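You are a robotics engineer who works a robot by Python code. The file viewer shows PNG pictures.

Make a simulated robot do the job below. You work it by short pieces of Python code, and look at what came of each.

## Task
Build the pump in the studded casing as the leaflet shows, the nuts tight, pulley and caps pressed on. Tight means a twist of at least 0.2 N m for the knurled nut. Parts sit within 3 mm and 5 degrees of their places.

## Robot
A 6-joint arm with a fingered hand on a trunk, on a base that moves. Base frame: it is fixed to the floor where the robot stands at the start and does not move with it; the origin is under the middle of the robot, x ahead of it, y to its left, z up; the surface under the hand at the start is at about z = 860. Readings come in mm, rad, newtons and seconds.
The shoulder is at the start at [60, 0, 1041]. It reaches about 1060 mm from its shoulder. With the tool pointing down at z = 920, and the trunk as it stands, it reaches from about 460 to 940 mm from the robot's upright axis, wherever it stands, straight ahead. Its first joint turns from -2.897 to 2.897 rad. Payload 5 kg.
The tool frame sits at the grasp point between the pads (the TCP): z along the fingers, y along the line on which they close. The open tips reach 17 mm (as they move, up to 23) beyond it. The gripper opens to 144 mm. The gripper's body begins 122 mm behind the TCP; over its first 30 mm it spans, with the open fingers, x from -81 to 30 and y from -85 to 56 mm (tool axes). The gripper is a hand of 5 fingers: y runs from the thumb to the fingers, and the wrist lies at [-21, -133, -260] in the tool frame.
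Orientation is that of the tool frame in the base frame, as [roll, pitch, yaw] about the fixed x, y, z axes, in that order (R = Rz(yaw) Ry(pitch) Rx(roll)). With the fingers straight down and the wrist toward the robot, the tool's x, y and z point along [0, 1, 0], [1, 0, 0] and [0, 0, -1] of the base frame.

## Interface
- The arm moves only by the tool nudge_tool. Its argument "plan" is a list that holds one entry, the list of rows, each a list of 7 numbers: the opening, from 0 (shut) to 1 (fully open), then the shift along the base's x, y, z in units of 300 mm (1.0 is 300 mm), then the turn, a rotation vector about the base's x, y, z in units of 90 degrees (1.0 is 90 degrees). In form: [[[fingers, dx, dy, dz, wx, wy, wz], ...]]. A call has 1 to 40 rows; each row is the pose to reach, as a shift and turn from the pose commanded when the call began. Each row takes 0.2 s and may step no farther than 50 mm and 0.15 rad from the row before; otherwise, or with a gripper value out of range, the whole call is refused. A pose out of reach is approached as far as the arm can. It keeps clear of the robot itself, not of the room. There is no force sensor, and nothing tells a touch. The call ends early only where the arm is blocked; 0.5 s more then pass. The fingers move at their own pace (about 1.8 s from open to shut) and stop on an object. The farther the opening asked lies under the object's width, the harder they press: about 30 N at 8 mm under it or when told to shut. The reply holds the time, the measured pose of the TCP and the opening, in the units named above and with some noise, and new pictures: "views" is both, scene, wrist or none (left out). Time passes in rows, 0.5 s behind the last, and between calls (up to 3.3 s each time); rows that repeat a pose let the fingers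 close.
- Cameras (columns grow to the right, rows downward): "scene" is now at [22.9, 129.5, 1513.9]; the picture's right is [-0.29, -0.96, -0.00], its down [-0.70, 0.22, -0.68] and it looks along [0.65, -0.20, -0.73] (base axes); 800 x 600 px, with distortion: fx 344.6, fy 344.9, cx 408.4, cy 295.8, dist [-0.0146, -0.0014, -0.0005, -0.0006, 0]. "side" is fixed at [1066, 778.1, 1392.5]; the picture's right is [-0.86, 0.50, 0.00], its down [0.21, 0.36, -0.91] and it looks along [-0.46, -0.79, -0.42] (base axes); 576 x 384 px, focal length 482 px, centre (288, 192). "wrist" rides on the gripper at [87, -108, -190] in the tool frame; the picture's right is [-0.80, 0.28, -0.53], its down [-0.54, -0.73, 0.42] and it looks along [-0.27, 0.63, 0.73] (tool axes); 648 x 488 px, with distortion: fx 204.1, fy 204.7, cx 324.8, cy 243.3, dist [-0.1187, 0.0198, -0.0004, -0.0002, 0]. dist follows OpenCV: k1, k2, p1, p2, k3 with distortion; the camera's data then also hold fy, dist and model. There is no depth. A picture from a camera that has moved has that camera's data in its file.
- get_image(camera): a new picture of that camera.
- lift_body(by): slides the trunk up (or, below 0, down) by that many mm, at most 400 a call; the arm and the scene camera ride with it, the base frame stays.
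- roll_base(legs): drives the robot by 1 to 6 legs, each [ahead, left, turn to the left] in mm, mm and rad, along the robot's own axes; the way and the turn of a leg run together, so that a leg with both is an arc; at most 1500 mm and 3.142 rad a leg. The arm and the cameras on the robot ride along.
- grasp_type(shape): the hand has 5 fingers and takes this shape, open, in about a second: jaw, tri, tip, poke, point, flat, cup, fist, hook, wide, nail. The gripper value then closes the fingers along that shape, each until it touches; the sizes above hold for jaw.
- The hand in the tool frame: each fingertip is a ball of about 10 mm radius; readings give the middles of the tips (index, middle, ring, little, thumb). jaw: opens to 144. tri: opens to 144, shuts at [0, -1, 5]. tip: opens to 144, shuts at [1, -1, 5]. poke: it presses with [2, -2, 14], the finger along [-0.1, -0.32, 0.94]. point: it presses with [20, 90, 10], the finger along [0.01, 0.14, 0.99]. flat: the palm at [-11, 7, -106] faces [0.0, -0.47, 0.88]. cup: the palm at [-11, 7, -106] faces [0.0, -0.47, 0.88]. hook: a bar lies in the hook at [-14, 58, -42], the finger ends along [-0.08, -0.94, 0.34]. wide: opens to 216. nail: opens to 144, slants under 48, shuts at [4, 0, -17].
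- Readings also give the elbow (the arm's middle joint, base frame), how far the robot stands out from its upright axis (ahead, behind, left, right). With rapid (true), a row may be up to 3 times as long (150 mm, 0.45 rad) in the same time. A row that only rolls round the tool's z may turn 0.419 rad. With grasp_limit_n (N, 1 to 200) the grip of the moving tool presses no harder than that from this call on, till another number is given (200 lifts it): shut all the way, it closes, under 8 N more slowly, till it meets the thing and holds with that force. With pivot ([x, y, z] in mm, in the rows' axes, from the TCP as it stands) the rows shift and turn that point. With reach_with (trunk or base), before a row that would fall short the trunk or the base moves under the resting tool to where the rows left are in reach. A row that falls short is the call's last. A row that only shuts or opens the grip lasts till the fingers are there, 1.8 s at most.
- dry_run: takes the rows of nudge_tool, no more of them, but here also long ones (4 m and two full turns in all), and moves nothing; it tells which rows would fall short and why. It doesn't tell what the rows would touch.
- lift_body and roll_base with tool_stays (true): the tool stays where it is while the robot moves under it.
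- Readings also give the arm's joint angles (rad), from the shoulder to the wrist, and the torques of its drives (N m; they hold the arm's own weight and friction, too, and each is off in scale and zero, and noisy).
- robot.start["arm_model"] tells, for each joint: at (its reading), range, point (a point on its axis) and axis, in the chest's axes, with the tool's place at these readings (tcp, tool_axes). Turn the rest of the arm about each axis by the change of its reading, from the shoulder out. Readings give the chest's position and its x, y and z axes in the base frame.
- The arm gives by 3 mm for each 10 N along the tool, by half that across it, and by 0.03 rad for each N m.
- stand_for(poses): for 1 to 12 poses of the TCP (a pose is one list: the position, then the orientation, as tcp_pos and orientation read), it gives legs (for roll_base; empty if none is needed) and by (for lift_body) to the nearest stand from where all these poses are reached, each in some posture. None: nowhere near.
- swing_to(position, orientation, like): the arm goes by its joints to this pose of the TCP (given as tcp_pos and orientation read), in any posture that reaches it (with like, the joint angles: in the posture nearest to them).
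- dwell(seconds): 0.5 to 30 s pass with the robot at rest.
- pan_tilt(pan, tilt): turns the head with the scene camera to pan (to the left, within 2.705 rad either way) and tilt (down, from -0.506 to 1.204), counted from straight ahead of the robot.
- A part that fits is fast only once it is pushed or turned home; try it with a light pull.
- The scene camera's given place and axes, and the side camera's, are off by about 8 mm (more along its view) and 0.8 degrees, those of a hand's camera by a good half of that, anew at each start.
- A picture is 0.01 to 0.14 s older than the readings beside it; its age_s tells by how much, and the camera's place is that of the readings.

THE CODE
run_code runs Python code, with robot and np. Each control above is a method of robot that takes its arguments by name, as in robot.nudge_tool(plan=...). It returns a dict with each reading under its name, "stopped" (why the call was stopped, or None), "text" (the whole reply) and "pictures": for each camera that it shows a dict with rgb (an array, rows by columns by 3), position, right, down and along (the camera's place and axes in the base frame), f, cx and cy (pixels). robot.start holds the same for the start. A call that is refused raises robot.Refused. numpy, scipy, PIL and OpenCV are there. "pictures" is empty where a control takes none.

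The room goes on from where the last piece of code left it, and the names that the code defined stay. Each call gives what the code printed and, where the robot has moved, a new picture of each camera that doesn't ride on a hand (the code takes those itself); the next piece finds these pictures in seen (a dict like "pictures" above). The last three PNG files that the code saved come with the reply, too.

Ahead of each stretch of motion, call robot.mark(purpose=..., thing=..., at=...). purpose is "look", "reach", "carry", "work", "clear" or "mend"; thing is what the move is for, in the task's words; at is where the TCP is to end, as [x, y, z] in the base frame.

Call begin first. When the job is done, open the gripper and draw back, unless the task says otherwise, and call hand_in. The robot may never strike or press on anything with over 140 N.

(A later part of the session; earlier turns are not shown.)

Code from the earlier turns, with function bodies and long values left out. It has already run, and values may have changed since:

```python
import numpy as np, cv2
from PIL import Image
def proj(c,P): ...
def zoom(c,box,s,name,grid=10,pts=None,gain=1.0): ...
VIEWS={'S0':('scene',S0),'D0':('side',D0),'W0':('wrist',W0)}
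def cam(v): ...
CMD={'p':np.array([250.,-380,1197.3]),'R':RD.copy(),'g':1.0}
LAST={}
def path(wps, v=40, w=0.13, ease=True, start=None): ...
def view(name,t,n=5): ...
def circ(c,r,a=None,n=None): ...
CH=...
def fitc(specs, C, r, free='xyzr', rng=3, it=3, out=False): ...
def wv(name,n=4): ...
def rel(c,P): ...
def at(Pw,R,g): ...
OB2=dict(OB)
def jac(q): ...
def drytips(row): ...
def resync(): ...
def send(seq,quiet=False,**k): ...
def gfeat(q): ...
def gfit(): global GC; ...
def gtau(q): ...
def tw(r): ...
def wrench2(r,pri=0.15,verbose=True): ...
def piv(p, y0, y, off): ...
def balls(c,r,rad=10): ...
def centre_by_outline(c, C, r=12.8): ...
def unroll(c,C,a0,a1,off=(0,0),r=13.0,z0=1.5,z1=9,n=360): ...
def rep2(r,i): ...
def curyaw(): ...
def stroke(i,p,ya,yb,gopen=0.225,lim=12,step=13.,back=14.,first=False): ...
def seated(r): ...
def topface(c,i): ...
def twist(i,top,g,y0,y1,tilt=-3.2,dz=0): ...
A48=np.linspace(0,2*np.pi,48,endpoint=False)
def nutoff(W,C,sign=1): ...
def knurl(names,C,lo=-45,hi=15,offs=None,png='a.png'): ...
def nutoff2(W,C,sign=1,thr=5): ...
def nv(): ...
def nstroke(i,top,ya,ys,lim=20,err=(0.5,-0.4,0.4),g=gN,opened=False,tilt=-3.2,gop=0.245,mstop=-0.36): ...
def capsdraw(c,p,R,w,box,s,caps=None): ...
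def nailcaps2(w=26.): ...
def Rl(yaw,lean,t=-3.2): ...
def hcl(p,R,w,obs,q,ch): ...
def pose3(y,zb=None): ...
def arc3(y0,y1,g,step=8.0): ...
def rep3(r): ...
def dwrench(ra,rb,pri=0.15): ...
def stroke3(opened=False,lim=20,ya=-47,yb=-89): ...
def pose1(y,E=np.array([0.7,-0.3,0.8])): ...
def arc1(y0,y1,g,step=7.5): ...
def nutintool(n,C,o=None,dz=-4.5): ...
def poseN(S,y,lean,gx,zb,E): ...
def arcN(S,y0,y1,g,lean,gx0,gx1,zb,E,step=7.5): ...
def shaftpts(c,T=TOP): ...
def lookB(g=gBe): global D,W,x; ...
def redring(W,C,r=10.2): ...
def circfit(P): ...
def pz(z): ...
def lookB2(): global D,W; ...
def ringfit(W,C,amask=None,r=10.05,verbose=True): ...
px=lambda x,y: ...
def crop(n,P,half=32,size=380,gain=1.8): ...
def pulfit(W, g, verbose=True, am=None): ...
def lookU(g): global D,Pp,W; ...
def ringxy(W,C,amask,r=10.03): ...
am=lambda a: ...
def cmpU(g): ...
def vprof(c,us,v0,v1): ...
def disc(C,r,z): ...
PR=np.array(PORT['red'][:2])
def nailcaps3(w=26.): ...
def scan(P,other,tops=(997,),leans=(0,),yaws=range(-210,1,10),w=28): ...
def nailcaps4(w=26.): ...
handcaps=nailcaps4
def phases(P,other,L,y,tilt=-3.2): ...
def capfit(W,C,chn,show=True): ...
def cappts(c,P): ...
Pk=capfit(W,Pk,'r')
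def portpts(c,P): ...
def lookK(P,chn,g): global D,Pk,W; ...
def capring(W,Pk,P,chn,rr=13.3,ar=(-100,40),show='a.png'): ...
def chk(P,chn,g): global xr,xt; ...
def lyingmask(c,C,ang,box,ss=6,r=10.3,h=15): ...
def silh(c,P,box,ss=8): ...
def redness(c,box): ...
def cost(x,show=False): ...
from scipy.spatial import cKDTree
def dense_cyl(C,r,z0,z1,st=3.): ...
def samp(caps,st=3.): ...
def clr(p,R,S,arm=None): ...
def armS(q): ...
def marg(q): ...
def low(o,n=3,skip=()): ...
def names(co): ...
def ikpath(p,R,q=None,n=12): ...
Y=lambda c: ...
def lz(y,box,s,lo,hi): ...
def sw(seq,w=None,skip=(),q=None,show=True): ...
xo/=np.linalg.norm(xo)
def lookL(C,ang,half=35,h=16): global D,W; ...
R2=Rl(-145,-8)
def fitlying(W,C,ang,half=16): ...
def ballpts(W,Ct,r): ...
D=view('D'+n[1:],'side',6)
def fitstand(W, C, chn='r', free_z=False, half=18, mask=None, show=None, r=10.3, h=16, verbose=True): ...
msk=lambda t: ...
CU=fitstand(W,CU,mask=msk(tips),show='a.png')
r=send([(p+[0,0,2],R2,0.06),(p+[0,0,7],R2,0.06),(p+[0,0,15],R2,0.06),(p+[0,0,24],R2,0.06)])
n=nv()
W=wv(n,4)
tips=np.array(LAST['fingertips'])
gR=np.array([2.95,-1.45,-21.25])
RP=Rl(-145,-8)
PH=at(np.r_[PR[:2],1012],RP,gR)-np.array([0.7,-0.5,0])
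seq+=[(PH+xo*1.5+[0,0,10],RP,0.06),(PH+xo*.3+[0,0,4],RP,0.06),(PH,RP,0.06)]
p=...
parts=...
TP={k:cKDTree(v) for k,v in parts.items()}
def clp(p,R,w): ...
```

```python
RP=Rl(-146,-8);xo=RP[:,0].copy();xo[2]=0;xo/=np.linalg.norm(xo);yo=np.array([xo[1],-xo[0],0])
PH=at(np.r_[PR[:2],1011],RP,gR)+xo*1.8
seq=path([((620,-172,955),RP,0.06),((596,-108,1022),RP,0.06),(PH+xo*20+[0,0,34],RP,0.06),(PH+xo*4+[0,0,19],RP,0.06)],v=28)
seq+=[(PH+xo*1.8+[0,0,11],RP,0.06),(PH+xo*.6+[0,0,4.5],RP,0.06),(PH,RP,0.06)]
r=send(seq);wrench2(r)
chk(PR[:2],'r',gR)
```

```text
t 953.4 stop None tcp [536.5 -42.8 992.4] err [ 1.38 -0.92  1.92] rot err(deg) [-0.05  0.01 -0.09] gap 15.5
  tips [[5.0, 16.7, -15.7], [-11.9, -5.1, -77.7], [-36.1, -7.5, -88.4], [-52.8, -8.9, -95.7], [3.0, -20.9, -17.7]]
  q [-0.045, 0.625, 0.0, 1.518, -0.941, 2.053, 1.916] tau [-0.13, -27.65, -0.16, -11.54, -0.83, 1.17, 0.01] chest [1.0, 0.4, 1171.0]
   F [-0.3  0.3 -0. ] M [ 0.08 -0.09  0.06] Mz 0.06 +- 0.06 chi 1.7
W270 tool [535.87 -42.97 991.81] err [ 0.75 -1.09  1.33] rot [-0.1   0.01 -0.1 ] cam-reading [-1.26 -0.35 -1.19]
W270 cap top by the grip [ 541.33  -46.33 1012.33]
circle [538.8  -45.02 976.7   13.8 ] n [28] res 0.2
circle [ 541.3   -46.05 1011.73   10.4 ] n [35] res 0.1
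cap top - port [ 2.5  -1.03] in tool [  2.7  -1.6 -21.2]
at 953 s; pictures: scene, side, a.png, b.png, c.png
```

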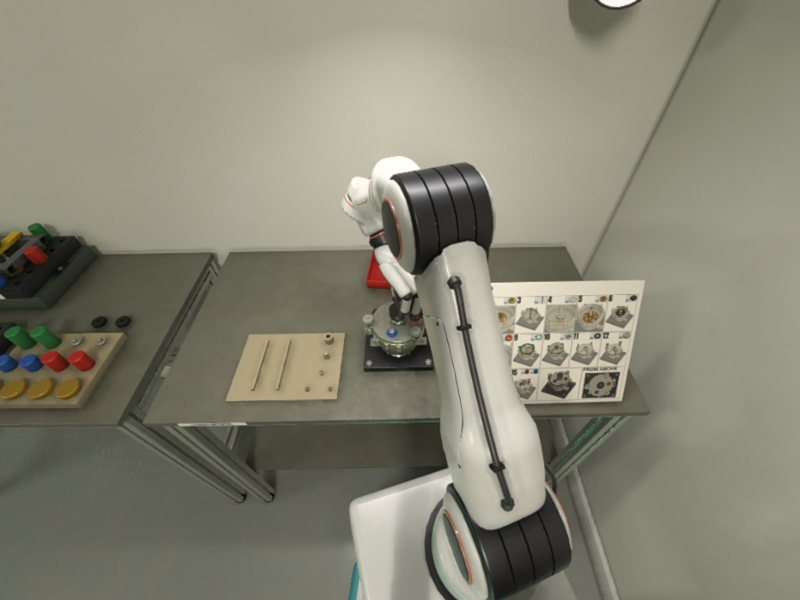

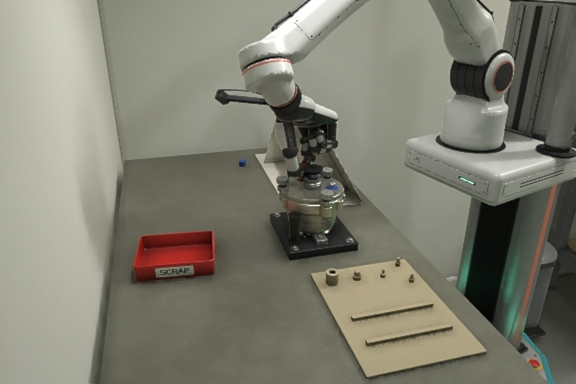

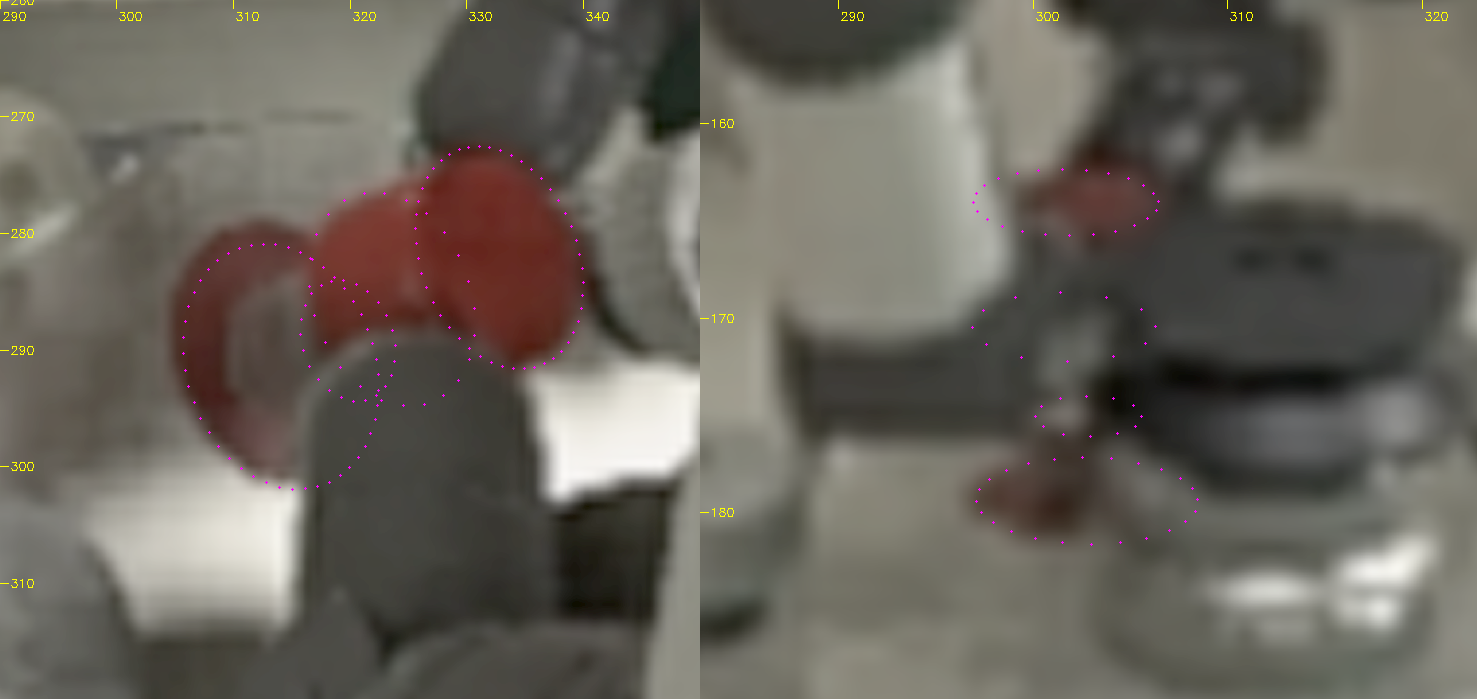

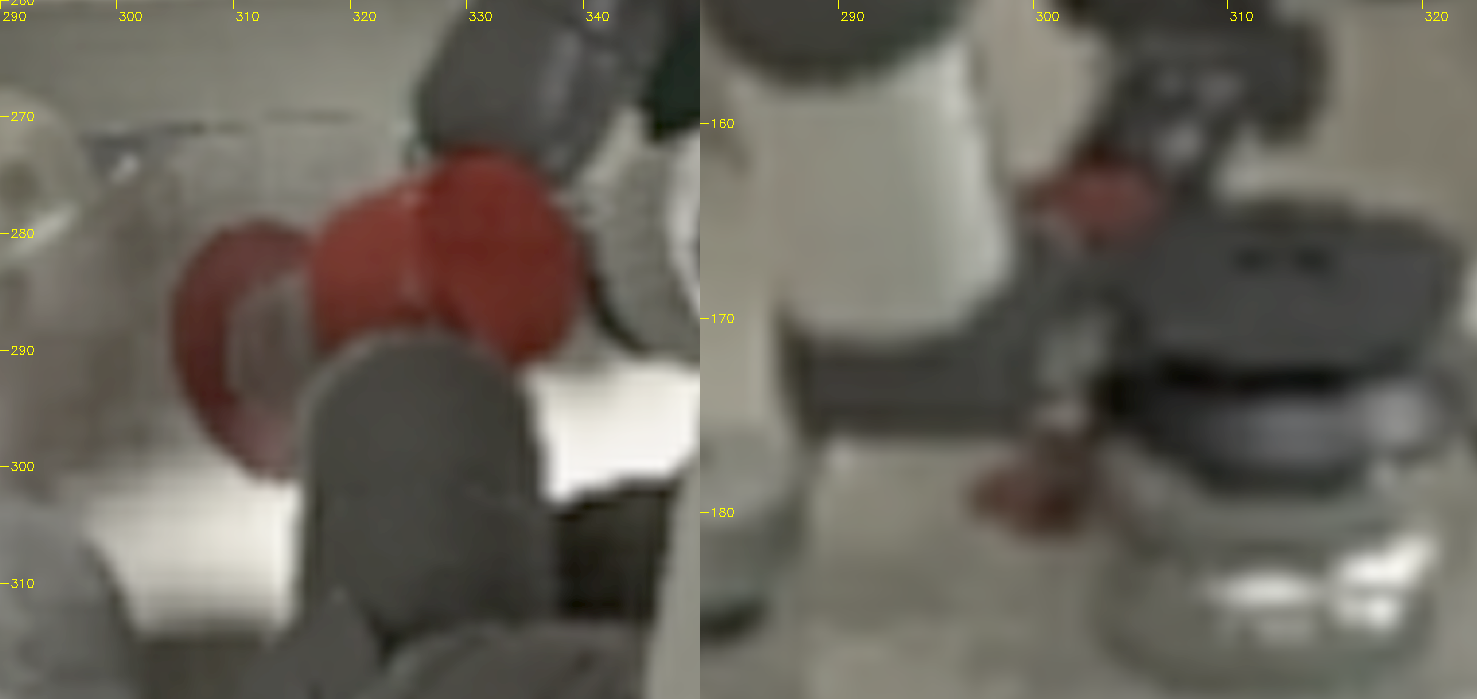

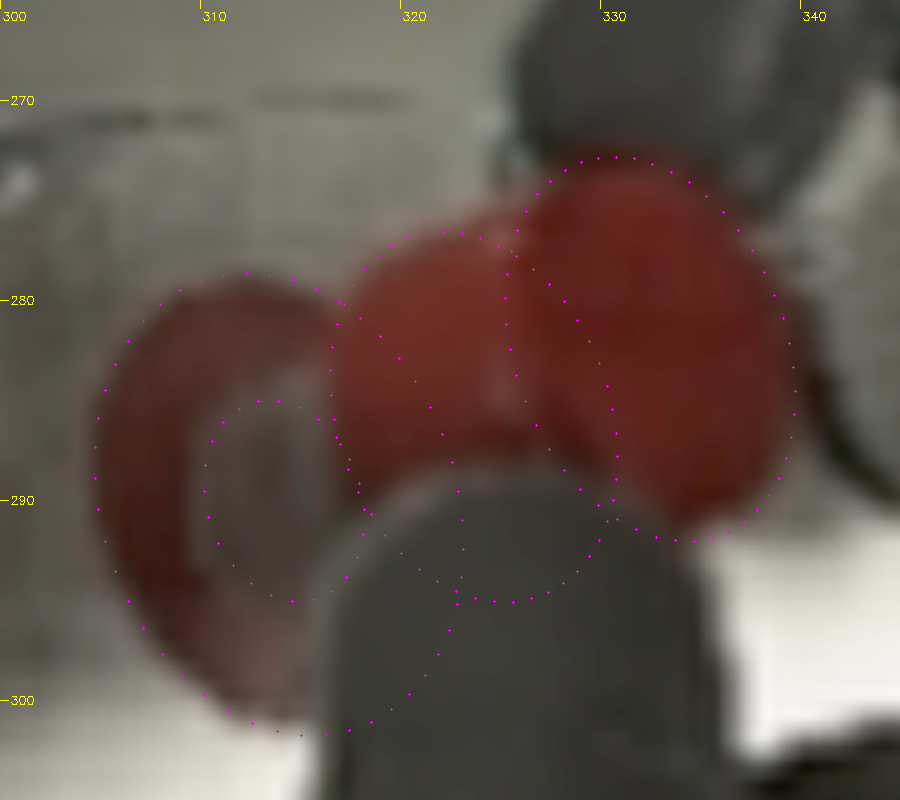

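```python
print(CH.keys())
tiles=[];names_=[]
for k,(t,c0) in VIEWS.items():
    if t!='wrist' or not k[1:].isdigit() or int(k[1:])<175: continue
    c=cam(k);u=proj(c,np.r_[PR[:2],980]);d=np.linalg.norm(c['position']-np.r_[PR[:2],980])
    if not(20<u[0]<628 and 20<u[1]<468) or (np.r_[PR[:2],980]-c['position'])@c['along']<50: continue
    im=c['rgb'].astype(float);pp=proj(c,circ(np.r_[PR[:2],976.7],11,A48));v=im[np.round(pp[:,1]).astype(int),np.round(pp[:,0]).astype(int)]
    fr=((v[:,0]-v[:,1])/(v.sum(1)+25)>0.08).mean()
    if fr>0.6: names_.append((k,round(d),round(fr,2)))
print(names_)
sel=[k for k,d,fr in sorted(names_,key=lambda x:-x[2])[:12]]
for k in sel:
    c=cam(k);u=proj(c,np.r_[PR[:2],980]);t=zoom(c,(u[0]-17,u[1]-17,u[0]+17.01,u[1]+17.01),11,None,gain=1.4,grid=0,pts=np.vstack([proj(c,circ(np.r_[PR[:2],976.7],13.8,A48[::2])),proj(c,circ(np.r_[PR[:2],987],6,A48[::3]))]))[:374,:374].copy();cv2.putText(t,k,(5,15),0,.5,(255,255,0),1);tiles.append(t)
while len(tiles)%4: tiles.append(np.zeros_like(tiles[0]))
Image.fromarray(np.vstack([np.hstack(tiles[i:i+4]) for i in range(0,len(tiles),4)])).save('a.png')
```

```text
dict_keys(['g', 'y', 'gr', 'r', 'b'])
[('W199', 213, np.float64(0.79)), ('W200', 212, np.float64(0.81)), ('W201', 212, np.float64(0.81)), ('W202', 212, np.float64(0.79)), ('W203', 215, np.float64(0.79)), ('W204', 213, np.float64(0.81)), ('W207', 216, np.float64(0.79)), ('W234', 294, np.float64(0.67)), ('W253', 244, np.float64(0.65)), ('W254', 238, np.float64(0.67)), ('W255', 230, np.float64(0.62)), ('W267', 305, np.float64(0.83)), ('W268', 305, np.float64(0.81)), ('W270', 243, np.float64(0.69))]
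at 953 s; pictures: a.png
```

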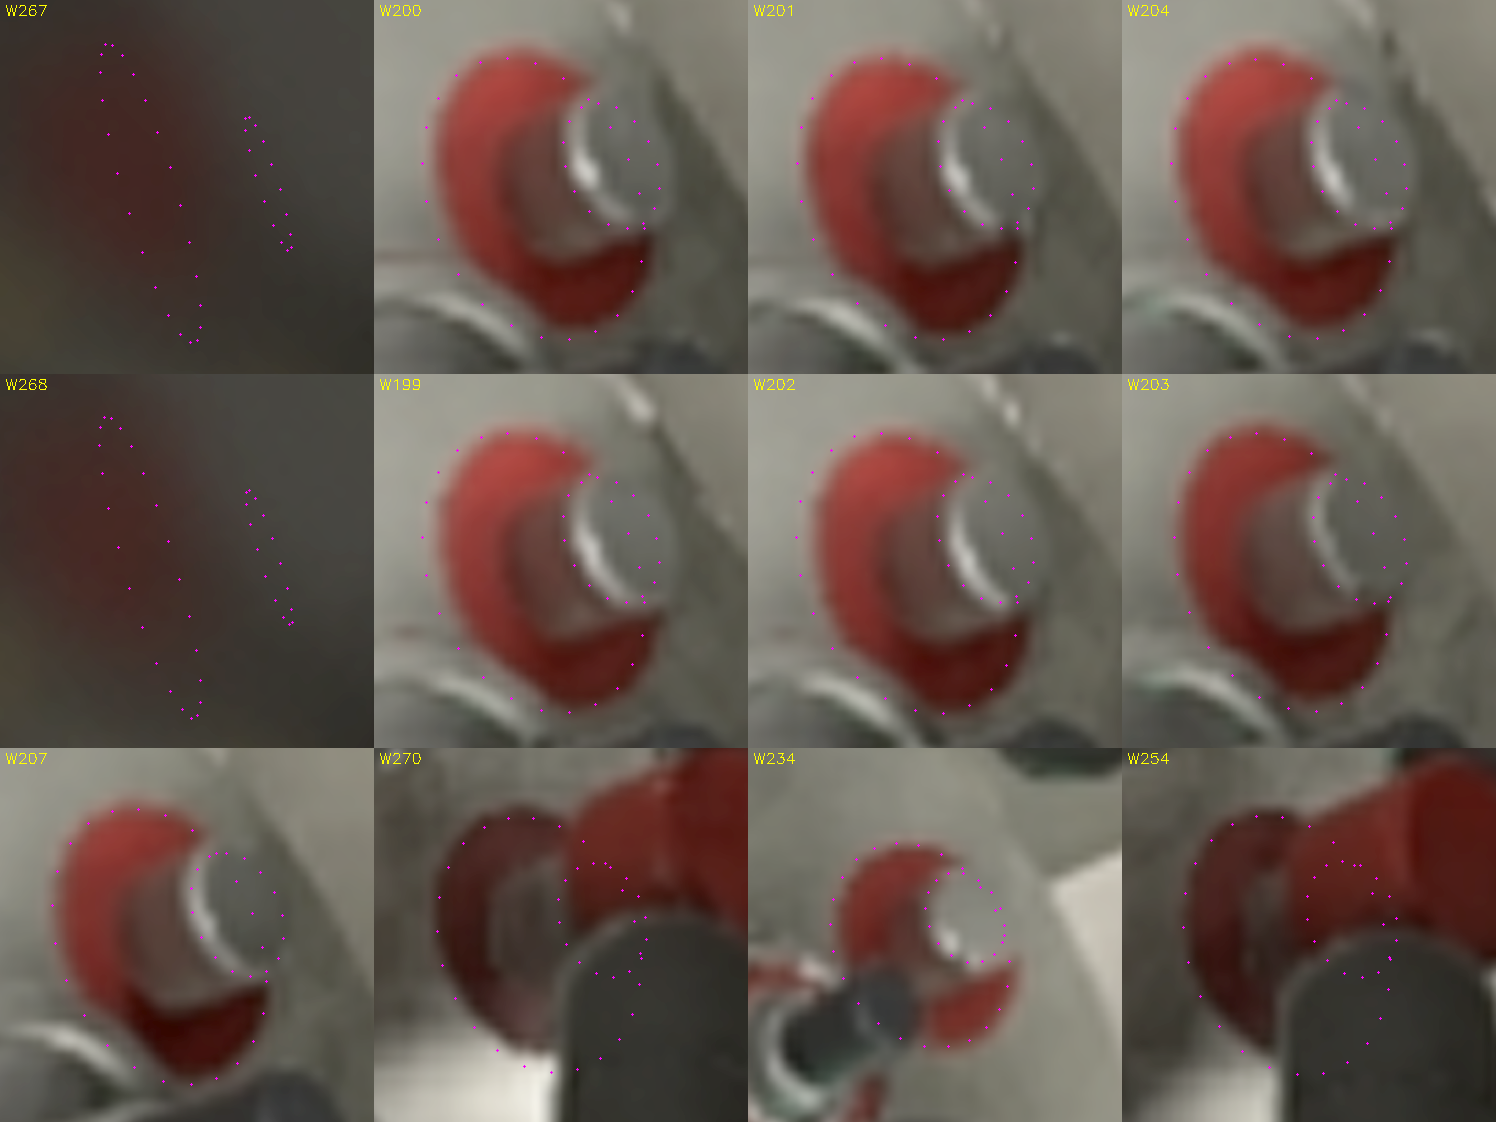

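```python
import io,contextlib
def qfit(*a,**k):
    with contextlib.redirect_stdout(io.StringIO()): return fitc(*a,**k)
tl=[]
for k in ('W200','W201','W203','W204','W207','W234'):
    c=cam(k);v=c['position']-np.r_[PR[:2],976.7];az=np.degrees(np.arctan2(v[1],v[0]))
    sp=lambda ch,sg:[(c,sg,ch,(az-125,az+15)),(c,sg,ch,(az+70,az+125))]
    xr_=qfit(sp('r',-1),np.r_[PR[:2],976.7],13.8,free='xyr',rng=2.5);xg=qfit(sp('g',1),xr_[:3],13.6,free='xyr',rng=1.5)
    xb=qfit([(c,1,'r',(az-85,az+85))],xr_[:3],7,free='r',rng=2);xb2=qfit([(c,1,'r',(az-85,az+85))],xr_[:3],7,free='xyr',rng=2)
    print(k,'az',round(az),'ring chroma',xr_.round(2),'green',xg.round(2),'base',xb.round(2),xb2.round(2))
    u=proj(c,np.r_[xg[:2],981]);tl.append(zoom(c,(u[0]-16,u[1]-16,u[0]+16.01,u[1]+16.01),16,None,gain=1.4,grid=0,pts=np.vstack([proj(c,circ(xg[:3],xg[3],A48)),proj(c,circ(xg[:3],7,A48[::2])),proj(c,circ(np.r_[xg[:2],986.7],7,A48[::2])),proj(c,circ(np.r_[xg[:2],987.7],6,A48[::2]))]))[:512,:512])
Image.fromarray(np.vstack([np.hstack(tl[:3]),np.hstack(tl[3:])])).save('a.png')
c=W;v=c['position']-np.r_[PR[:2],976.7];az=np.degrees(np.arctan2(v[1],v[0]))
for fr,r0 in (('xyr',13.8),('xy',13.8),('xy',13.4)):
    print(fr,qfit([(c,-1,'r',(az-115,az+65))],np.r_[PR[:2],976.7],r0,free=fr,rng=2.5).round(2),qfit([(c,1,'g',(az-115,az+65))],np.r_[539,-45,976.7],r0,free=fr,rng=1.5).round(2))
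```

```text
W200 az 60 ring chroma [538.76 -45.69 976.7   13.77] green [538.97 -45.65 976.7   13.81] base [538.76 -45.69 976.7    6.9 ] [538.69 -45.61 976.7    6.89]
W201 az 60 ring chroma [538.9  -44.84 976.7   13.68] green [539.03 -44.76 976.7   13.76] base [538.9  -44.84 976.7    6.9 ] [538.76 -44.44 976.7    6.7 ]
W203 az 59 ring chroma [539.56 -44.96 976.7   13.66] green [539.55 -45.09 976.7   13.84] base [539.56 -44.96 976.7    6.91] [539.67 -44.72 976.7    6.77]
W204 az 60 ring chroma [539.43 -45.27 976.7   13.74] green [539.52 -45.12 976.7   13.8 ] base [539.43 -45.27 976.7    6.81] [539.07 -45.4  976.7    7.01]
W207 az 62 ring chroma [539.63 -44.6  976.7   13.55] green [539.58 -44.54 976.7   13.81] base [539.63 -44.6  976.7    6.71] [539.06 -44.49 976.7    7.02]
W234 az 80 ring chroma [538.77 -44.67 976.7   13.73] green [538.81 -44.44 976.7   13.75] base [538.77 -44.67 976.7    7.06] [538.7  -45.16 976.7    7.19]
xyr [539.41 -45.4  976.7   13.25] [539.11 -44.97 976.7   13.79]
xy [538.86 -44.93 976.7   13.8 ] [539.1  -44.95 976.7   13.8 ]
xy [539.22 -45.27 976.7   13.4 ] [539.53 -45.21 976.7   13.4 ]
at 953 s; pictures: a.png
```

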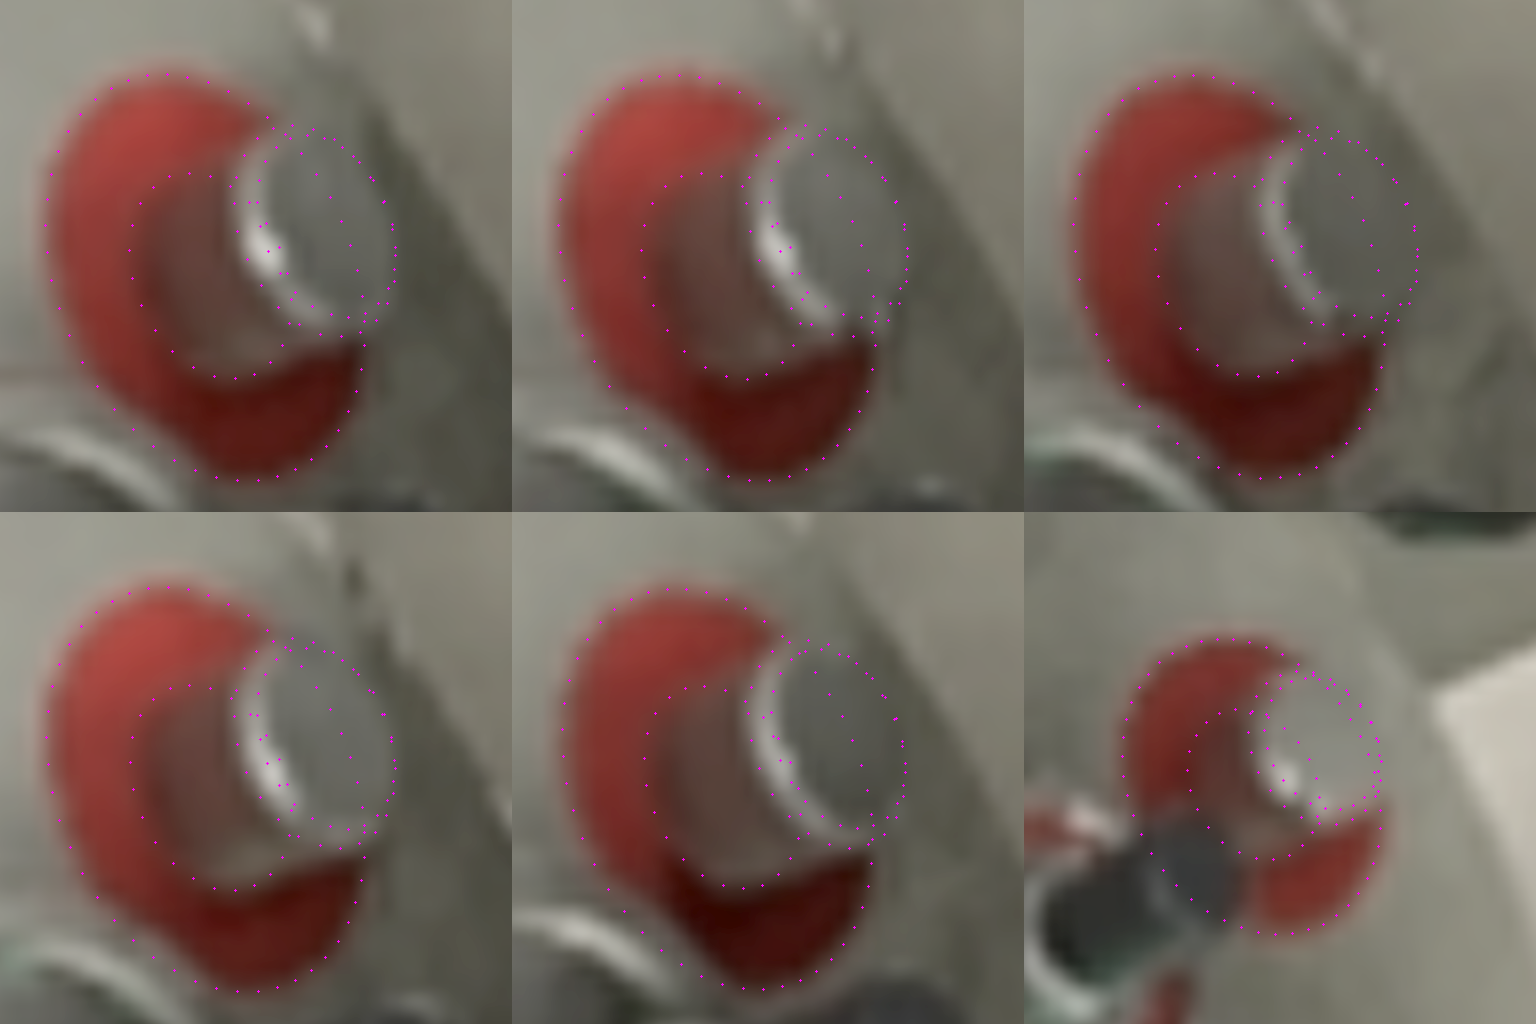

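```python
PR=np.array([539.2,-44.9])
def meas(P,chn,g,n=6,draw=True):
    global W,D,Pk,XR,XT,XB
    nm=nv();W=wv(nm,n);Pk=W['tp']+W['tR']@g;v=W['position']-Pk;az=np.degrees(np.arctan2(v[1],v[0]))
    gch='g' if chn=='r' else 'y'
    XR=qfit([(W,1,gch,(az-80,az+55))],np.r_[P[:2],976.7],13.8,free='xy',rng=2.5);x2=qfit([(W,-1,chn,(az-80,az+55))],np.r_[P[:2],976.7],13.7,free='xy',rng=2.5)
    XT=qfit([(W,-1,chn,(az+110,az+265))],Pk-[0,0,0.6],10.35,free='xy',rng=2)
    try: XB=qfit([(W,-1,chn,(az-100,az+20))],Pk-[0,0,16],10.35,free='xy',rng=2)
    except Exception: XB=XT*np.nan
    print('  cap top z %.1f'%Pk[2],'ring',XR[:2].round(2),x2[:2].round(2),'| top-ring',(XT-XR)[:2].round(2),'mouth-ring',(XB-XR)[:2].round(2),'| top in tool',rel(W,np.r_[XT[:2],Pk[2]]).round(2))
    if draw:
        Pt=np.r_[XT[:2],Pk[2]];bx=(300,265,345,305)
        a=zoom(W,bx,18,None,gain=1.6,pts=np.vstack([proj(W,circ(Pt-[0,0,0.6],10.35,A48)),proj(W,circ(Pt-[0,0,16],10.35,A48)),proj(W,circ(XR[:3],13.8,A48)),proj(W,circ(XR[:3],7,A48[::2]))]))
        Image.fromarray(np.hstack([a,zoom(W,bx,18,None,gain=1.6)])).save('a.png')
        D=view('D'+nm[1:],'side',6);u=proj(D,np.r_[P[:2],995]);db=(u[0]-18,u[1]-16,u[0]+18,u[1]+16)
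        Image.fromarray(np.hstack([zoom(D,db,20,None,gain=1.5,pts=np.vstack([proj(D,circ(Pt,10.35,A48[::2])),proj(D,circ(XR[:3],13.8,A48[::2]))])),zoom(D,db,20,None,gain=1.5)])).save('b.png')
    return (XT-XR)[:2]
p=CMD['p'].copy();d=np.array([-2.2,1.1,0])
r=send([(p+d*.6+[0,0,-1.5],RP,0.06),(p+d+[0,0,-3.5],RP,0.06),(p+d+[0,0,-5.5],RP,0.06),(p+d+[0,0,-7.3],RP,0.06)]);wrench2(r)
off=meas(PR,'r',gR)
```

```text
t 954.6 stop None tcp [534.4 -40.1 984.6] err [1.48 0.68 1.42] rot err(deg) [ 0.03 -0.21 -0.12] gap 15.5
  tips [[5.0, 16.7, -15.7], [-11.9, -5.1, -77.7], [-36.1, -7.5, -88.4], [-52.8, -8.9, -95.7], [3.0, -20.9, -17.7]]
  q [-0.049, 0.632, 0.0, 1.531, -0.923, 2.026, 1.937] tau [-0.56, -27.13, -0.25, -11.66, -0.74, 1.23, 0.07] chest [0.9, 0.4, 1171.0]
   F [ 0.4  0.8 -0.6] M [ 0.02 -0.01 -0.02] Mz -0.02 +- 0.06 chi 0.9
W271 tool [534.48 -40.37 983.53] err [1.56 0.41 0.35] rot [-0.01 -0.12 -0.03] cam-reading [ 0.17 -0.55 -2.14]
  cap top z 1004.1 ring [539.45 -44.14] [539.47 -44.11] | top-ring [0.47 0.42] mouth-ring [0.04 1.01] | top in tool [  2.92  -1.48 -21.25]
at 955 s; pictures: scene, side, a.png, b.png
```

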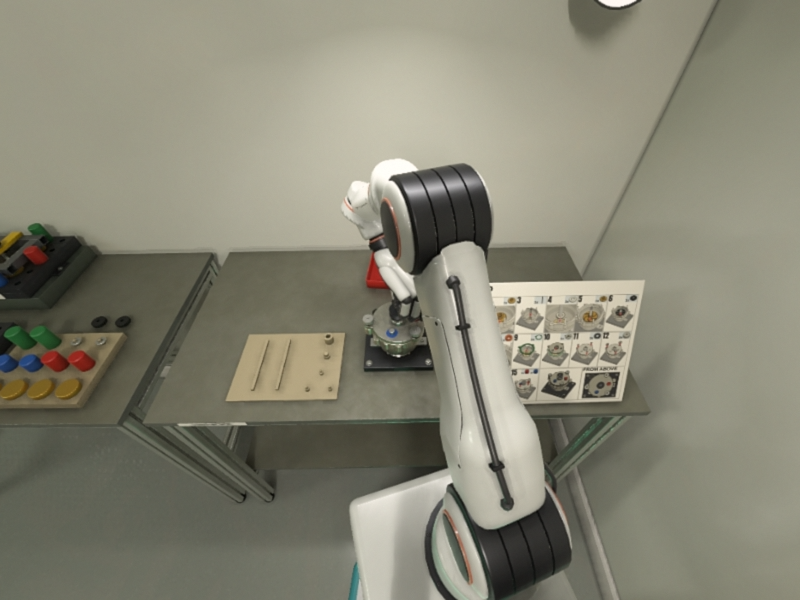

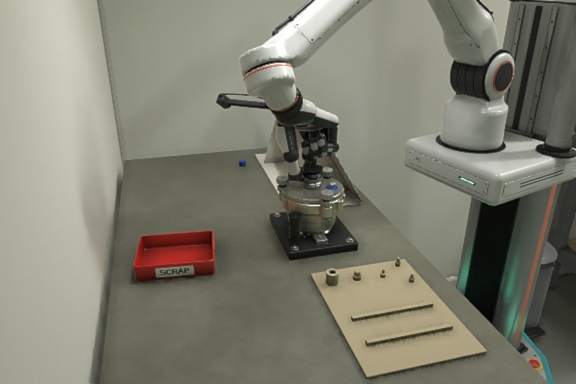

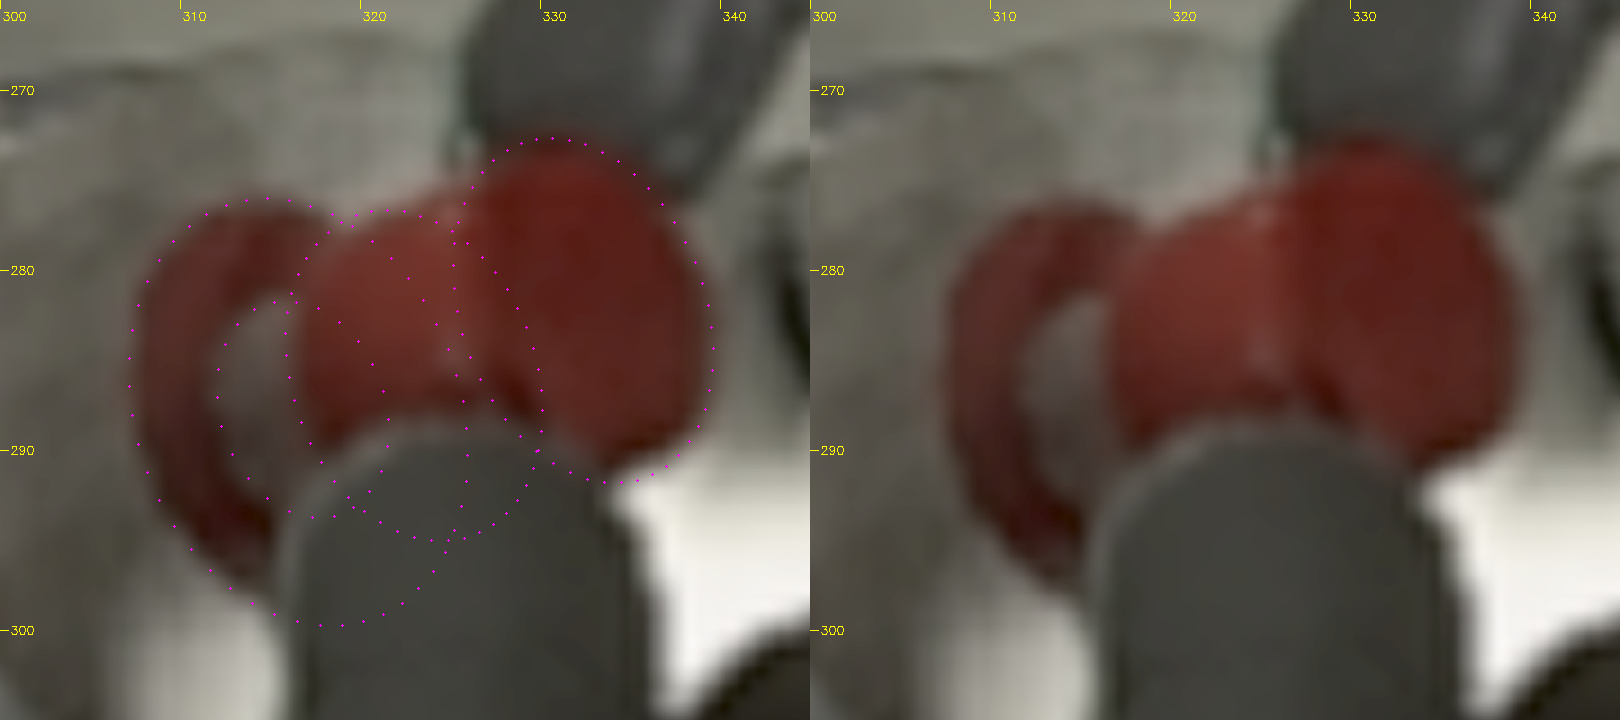

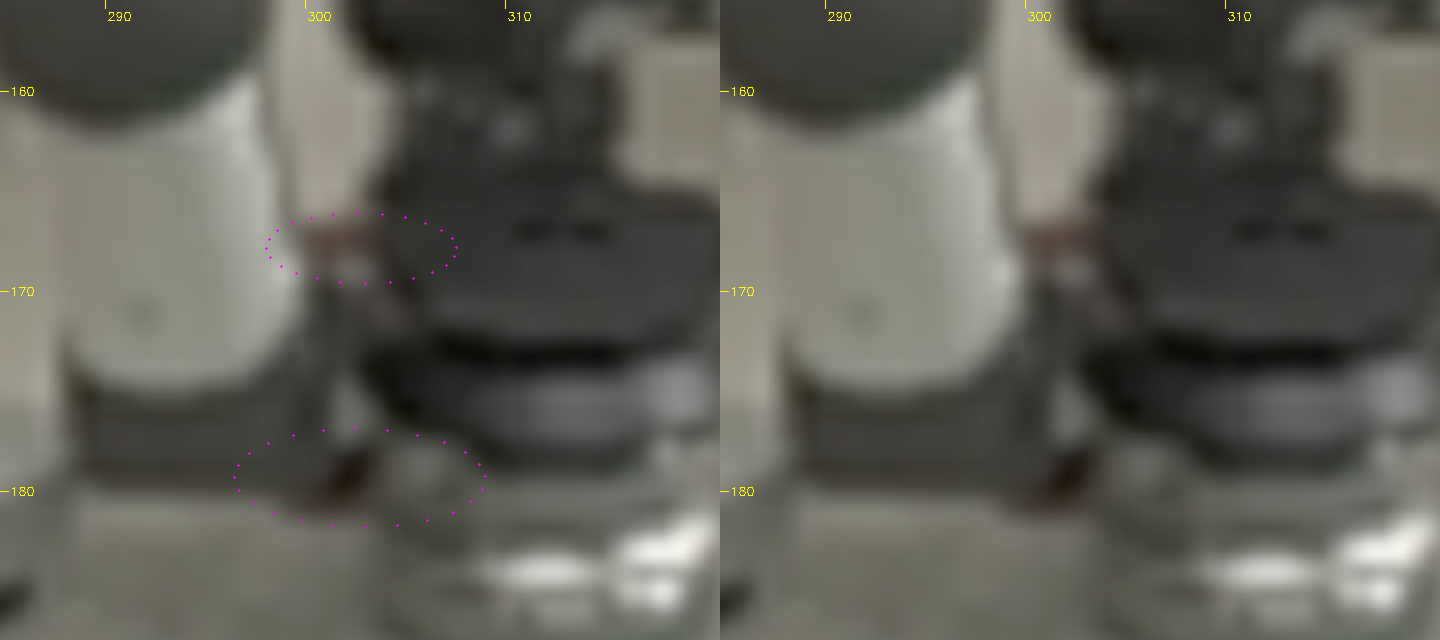

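```python
p=CMD['p'].copy();d=np.array([-0.5,-0.3,0])
r=send([(p+d+[0,0,-1.2],RP,0.06),(p+d+[0,0,-2.6],RP,0.06),(p+d+[0,0,-4.0],RP,0.06)]);wrench2(r)
off=meas(PR,'r',gR,n=4)
```

```text
t 955.5 stop None tcp [533.2 -41.4 979.5] err [ 0.78 -0.32  0.32] rot err(deg) [ 0.03 -0.21 -0.12] gap 12.8
  tips [[3.6, 15.7, -15.9], [-12.3, -4.1, -78.3], [-35.8, -8.5, -88.7], [-51.6, -9.2, -95.7], [3.2, -19.1, -18.2]]
  q [-0.049, 0.635, 0.0, 1.534, -0.916, 2.014, 1.946] tau [0.28, -26.33, -0.06, -11.37, -0.93, 1.2, 0.1] chest [0.9, 0.5, 1171.1]
   F [-0.1 -0.3 -1.5] M [ 0.04 -0.02 -0.03] Mz -0.03 +- 0.06 chi 2.2
W272 tool [533.71 -41.79 979.69] err [ 1.29 -0.7   0.51] rot [ 0.01 -0.12 -0.09] cam-reading [ 1.02 -0.77  0.38]
  cap top z 1000.2 ring [539.26 -44.96] [539.03 -45.28] | top-ring [ 0.78 -0.13] mouth-ring [-0.92 -0.2 ] | top in tool [  3.38  -2.25 -21.35]
at 955 s; pictures: scene, side, a.png, b.png
```

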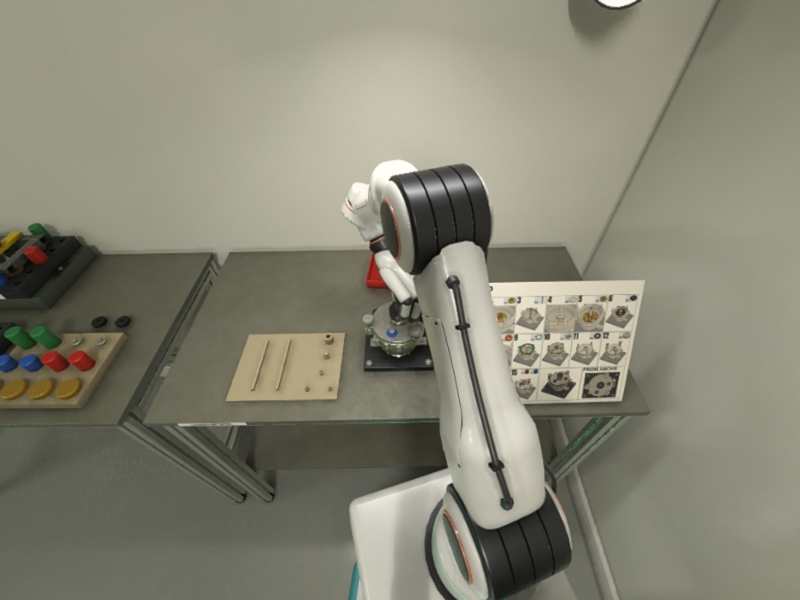

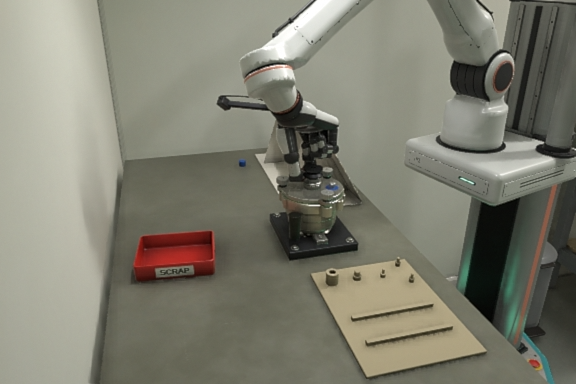

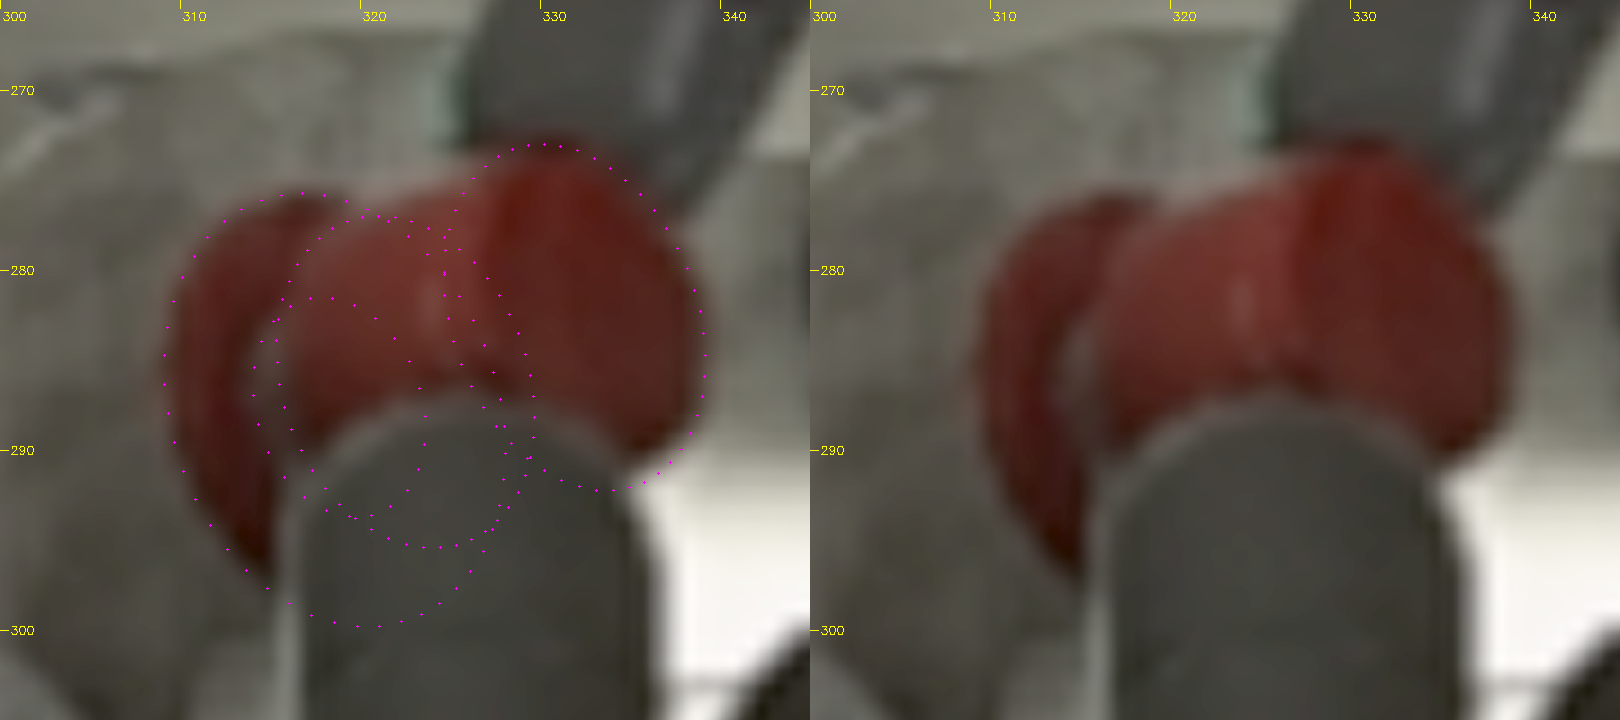

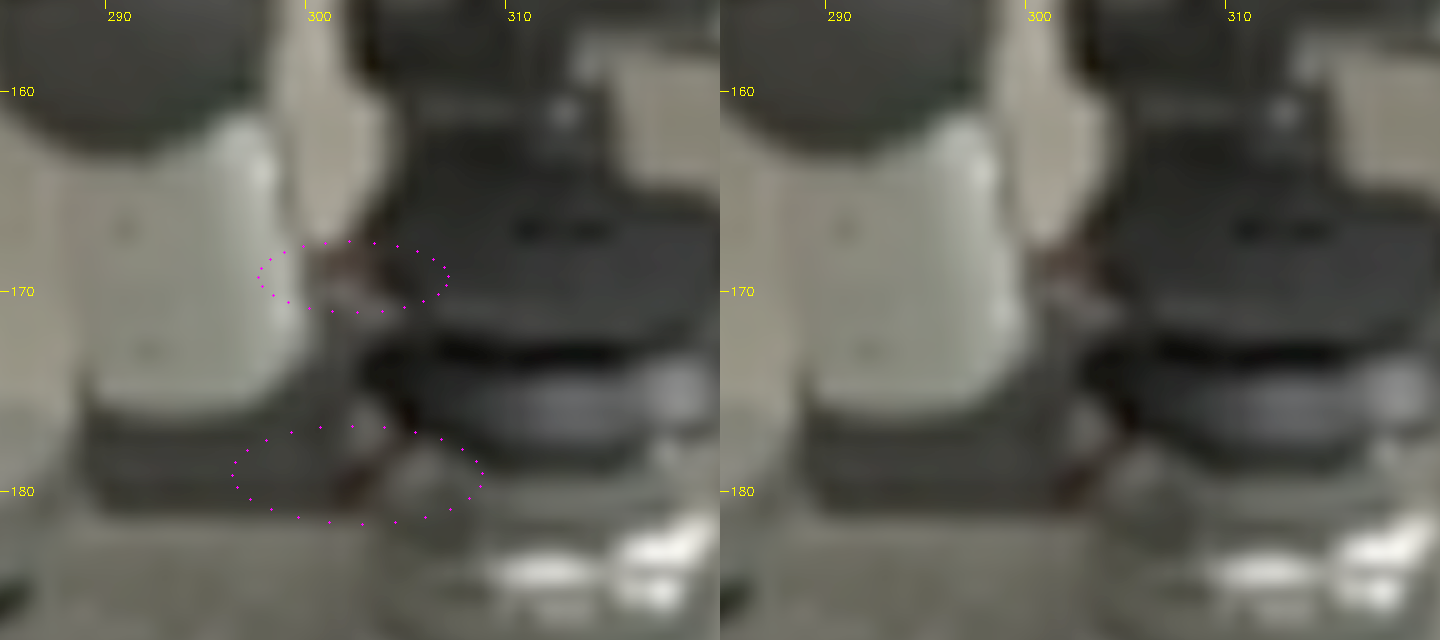

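```python
p=CMD['p'].copy()
r=send([(p+[0,0,-0.8],RP,0.06),(p+[0,0,-1.2],RP,0.165),(p+[0,0,-1.2],RP,0.165)]);wrench2(r)
def meas2(P,chn,z0):
    global W,D
    nm=nv();W=wv(nm,6);D=view('D'+nm[1:],'side',6);u=proj(W,np.r_[P[:2],988]);bx=(u[0]-22,u[1]-20,u[0]+23,u[1]+20)
    Pt=np.r_[P[:2],z0]
    a=zoom(W,bx,18,None,gain=1.6,pts=np.vstack([proj(W,circ(Pt,10.2,A48)),proj(W,circ(Pt-[0,0,16],10.2,A48)),proj(W,circ(np.r_[P[:2],976.7],13.8,A48))]))
    Image.fromarray(np.hstack([a,zoom(W,bx,18,None,gain=1.6)])).save('a.png')
    u=proj(D,np.r_[P[:2],990]);db=(u[0]-18,u[1]-16,u[0]+18,u[1]+16)
    Image.fromarray(np.hstack([zoom(D,db,20,None,gain=1.5,pts=np.vstack([proj(D,circ(Pt,10.2,A48[::2])),proj(D,circ(np.r_[P[:2],976.7],13.8,A48[::2]))])),zoom(D,db,20,None,gain=1.5)])).save('b.png')
meas2(PR,'r',997)
```

```text
t 957.0 stop None tcp [532.9 -42.4 978.4] err [ 0.48 -1.32  0.42] rot err(deg) [ 0.03 -0.21 -0.12] gap 23.8
  tips [[2.8, 22.4, -15.2], [-12.4, -5.6, -68.4], [-36.4, -9.8, -78.9], [-50.9, -11.1, -87.8], [2.5, -22.8, -17.4]]
  q [-0.047, 0.635, 0.0, 1.536, -0.915, 2.011, 1.948] tau [-0.09, -26.85, -0.03, -11.79, -0.85, 1.35, 0.05] chest [0.9, 0.4, 1171.0]
   F [-0.   0.4 -0.1] M [ 0.03 -0.   -0.  ] Mz -0.00 +- 0.06 chi 2.5
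W273 tool [533.49 -42.2  978.5 ] err [ 1.07 -1.12  0.52] rot [ 0.01 -0.12 -0.06] cam-reading [1.18 0.39 0.2 ]
at 957 s; pictures: scene, side, a.png, b.png
```

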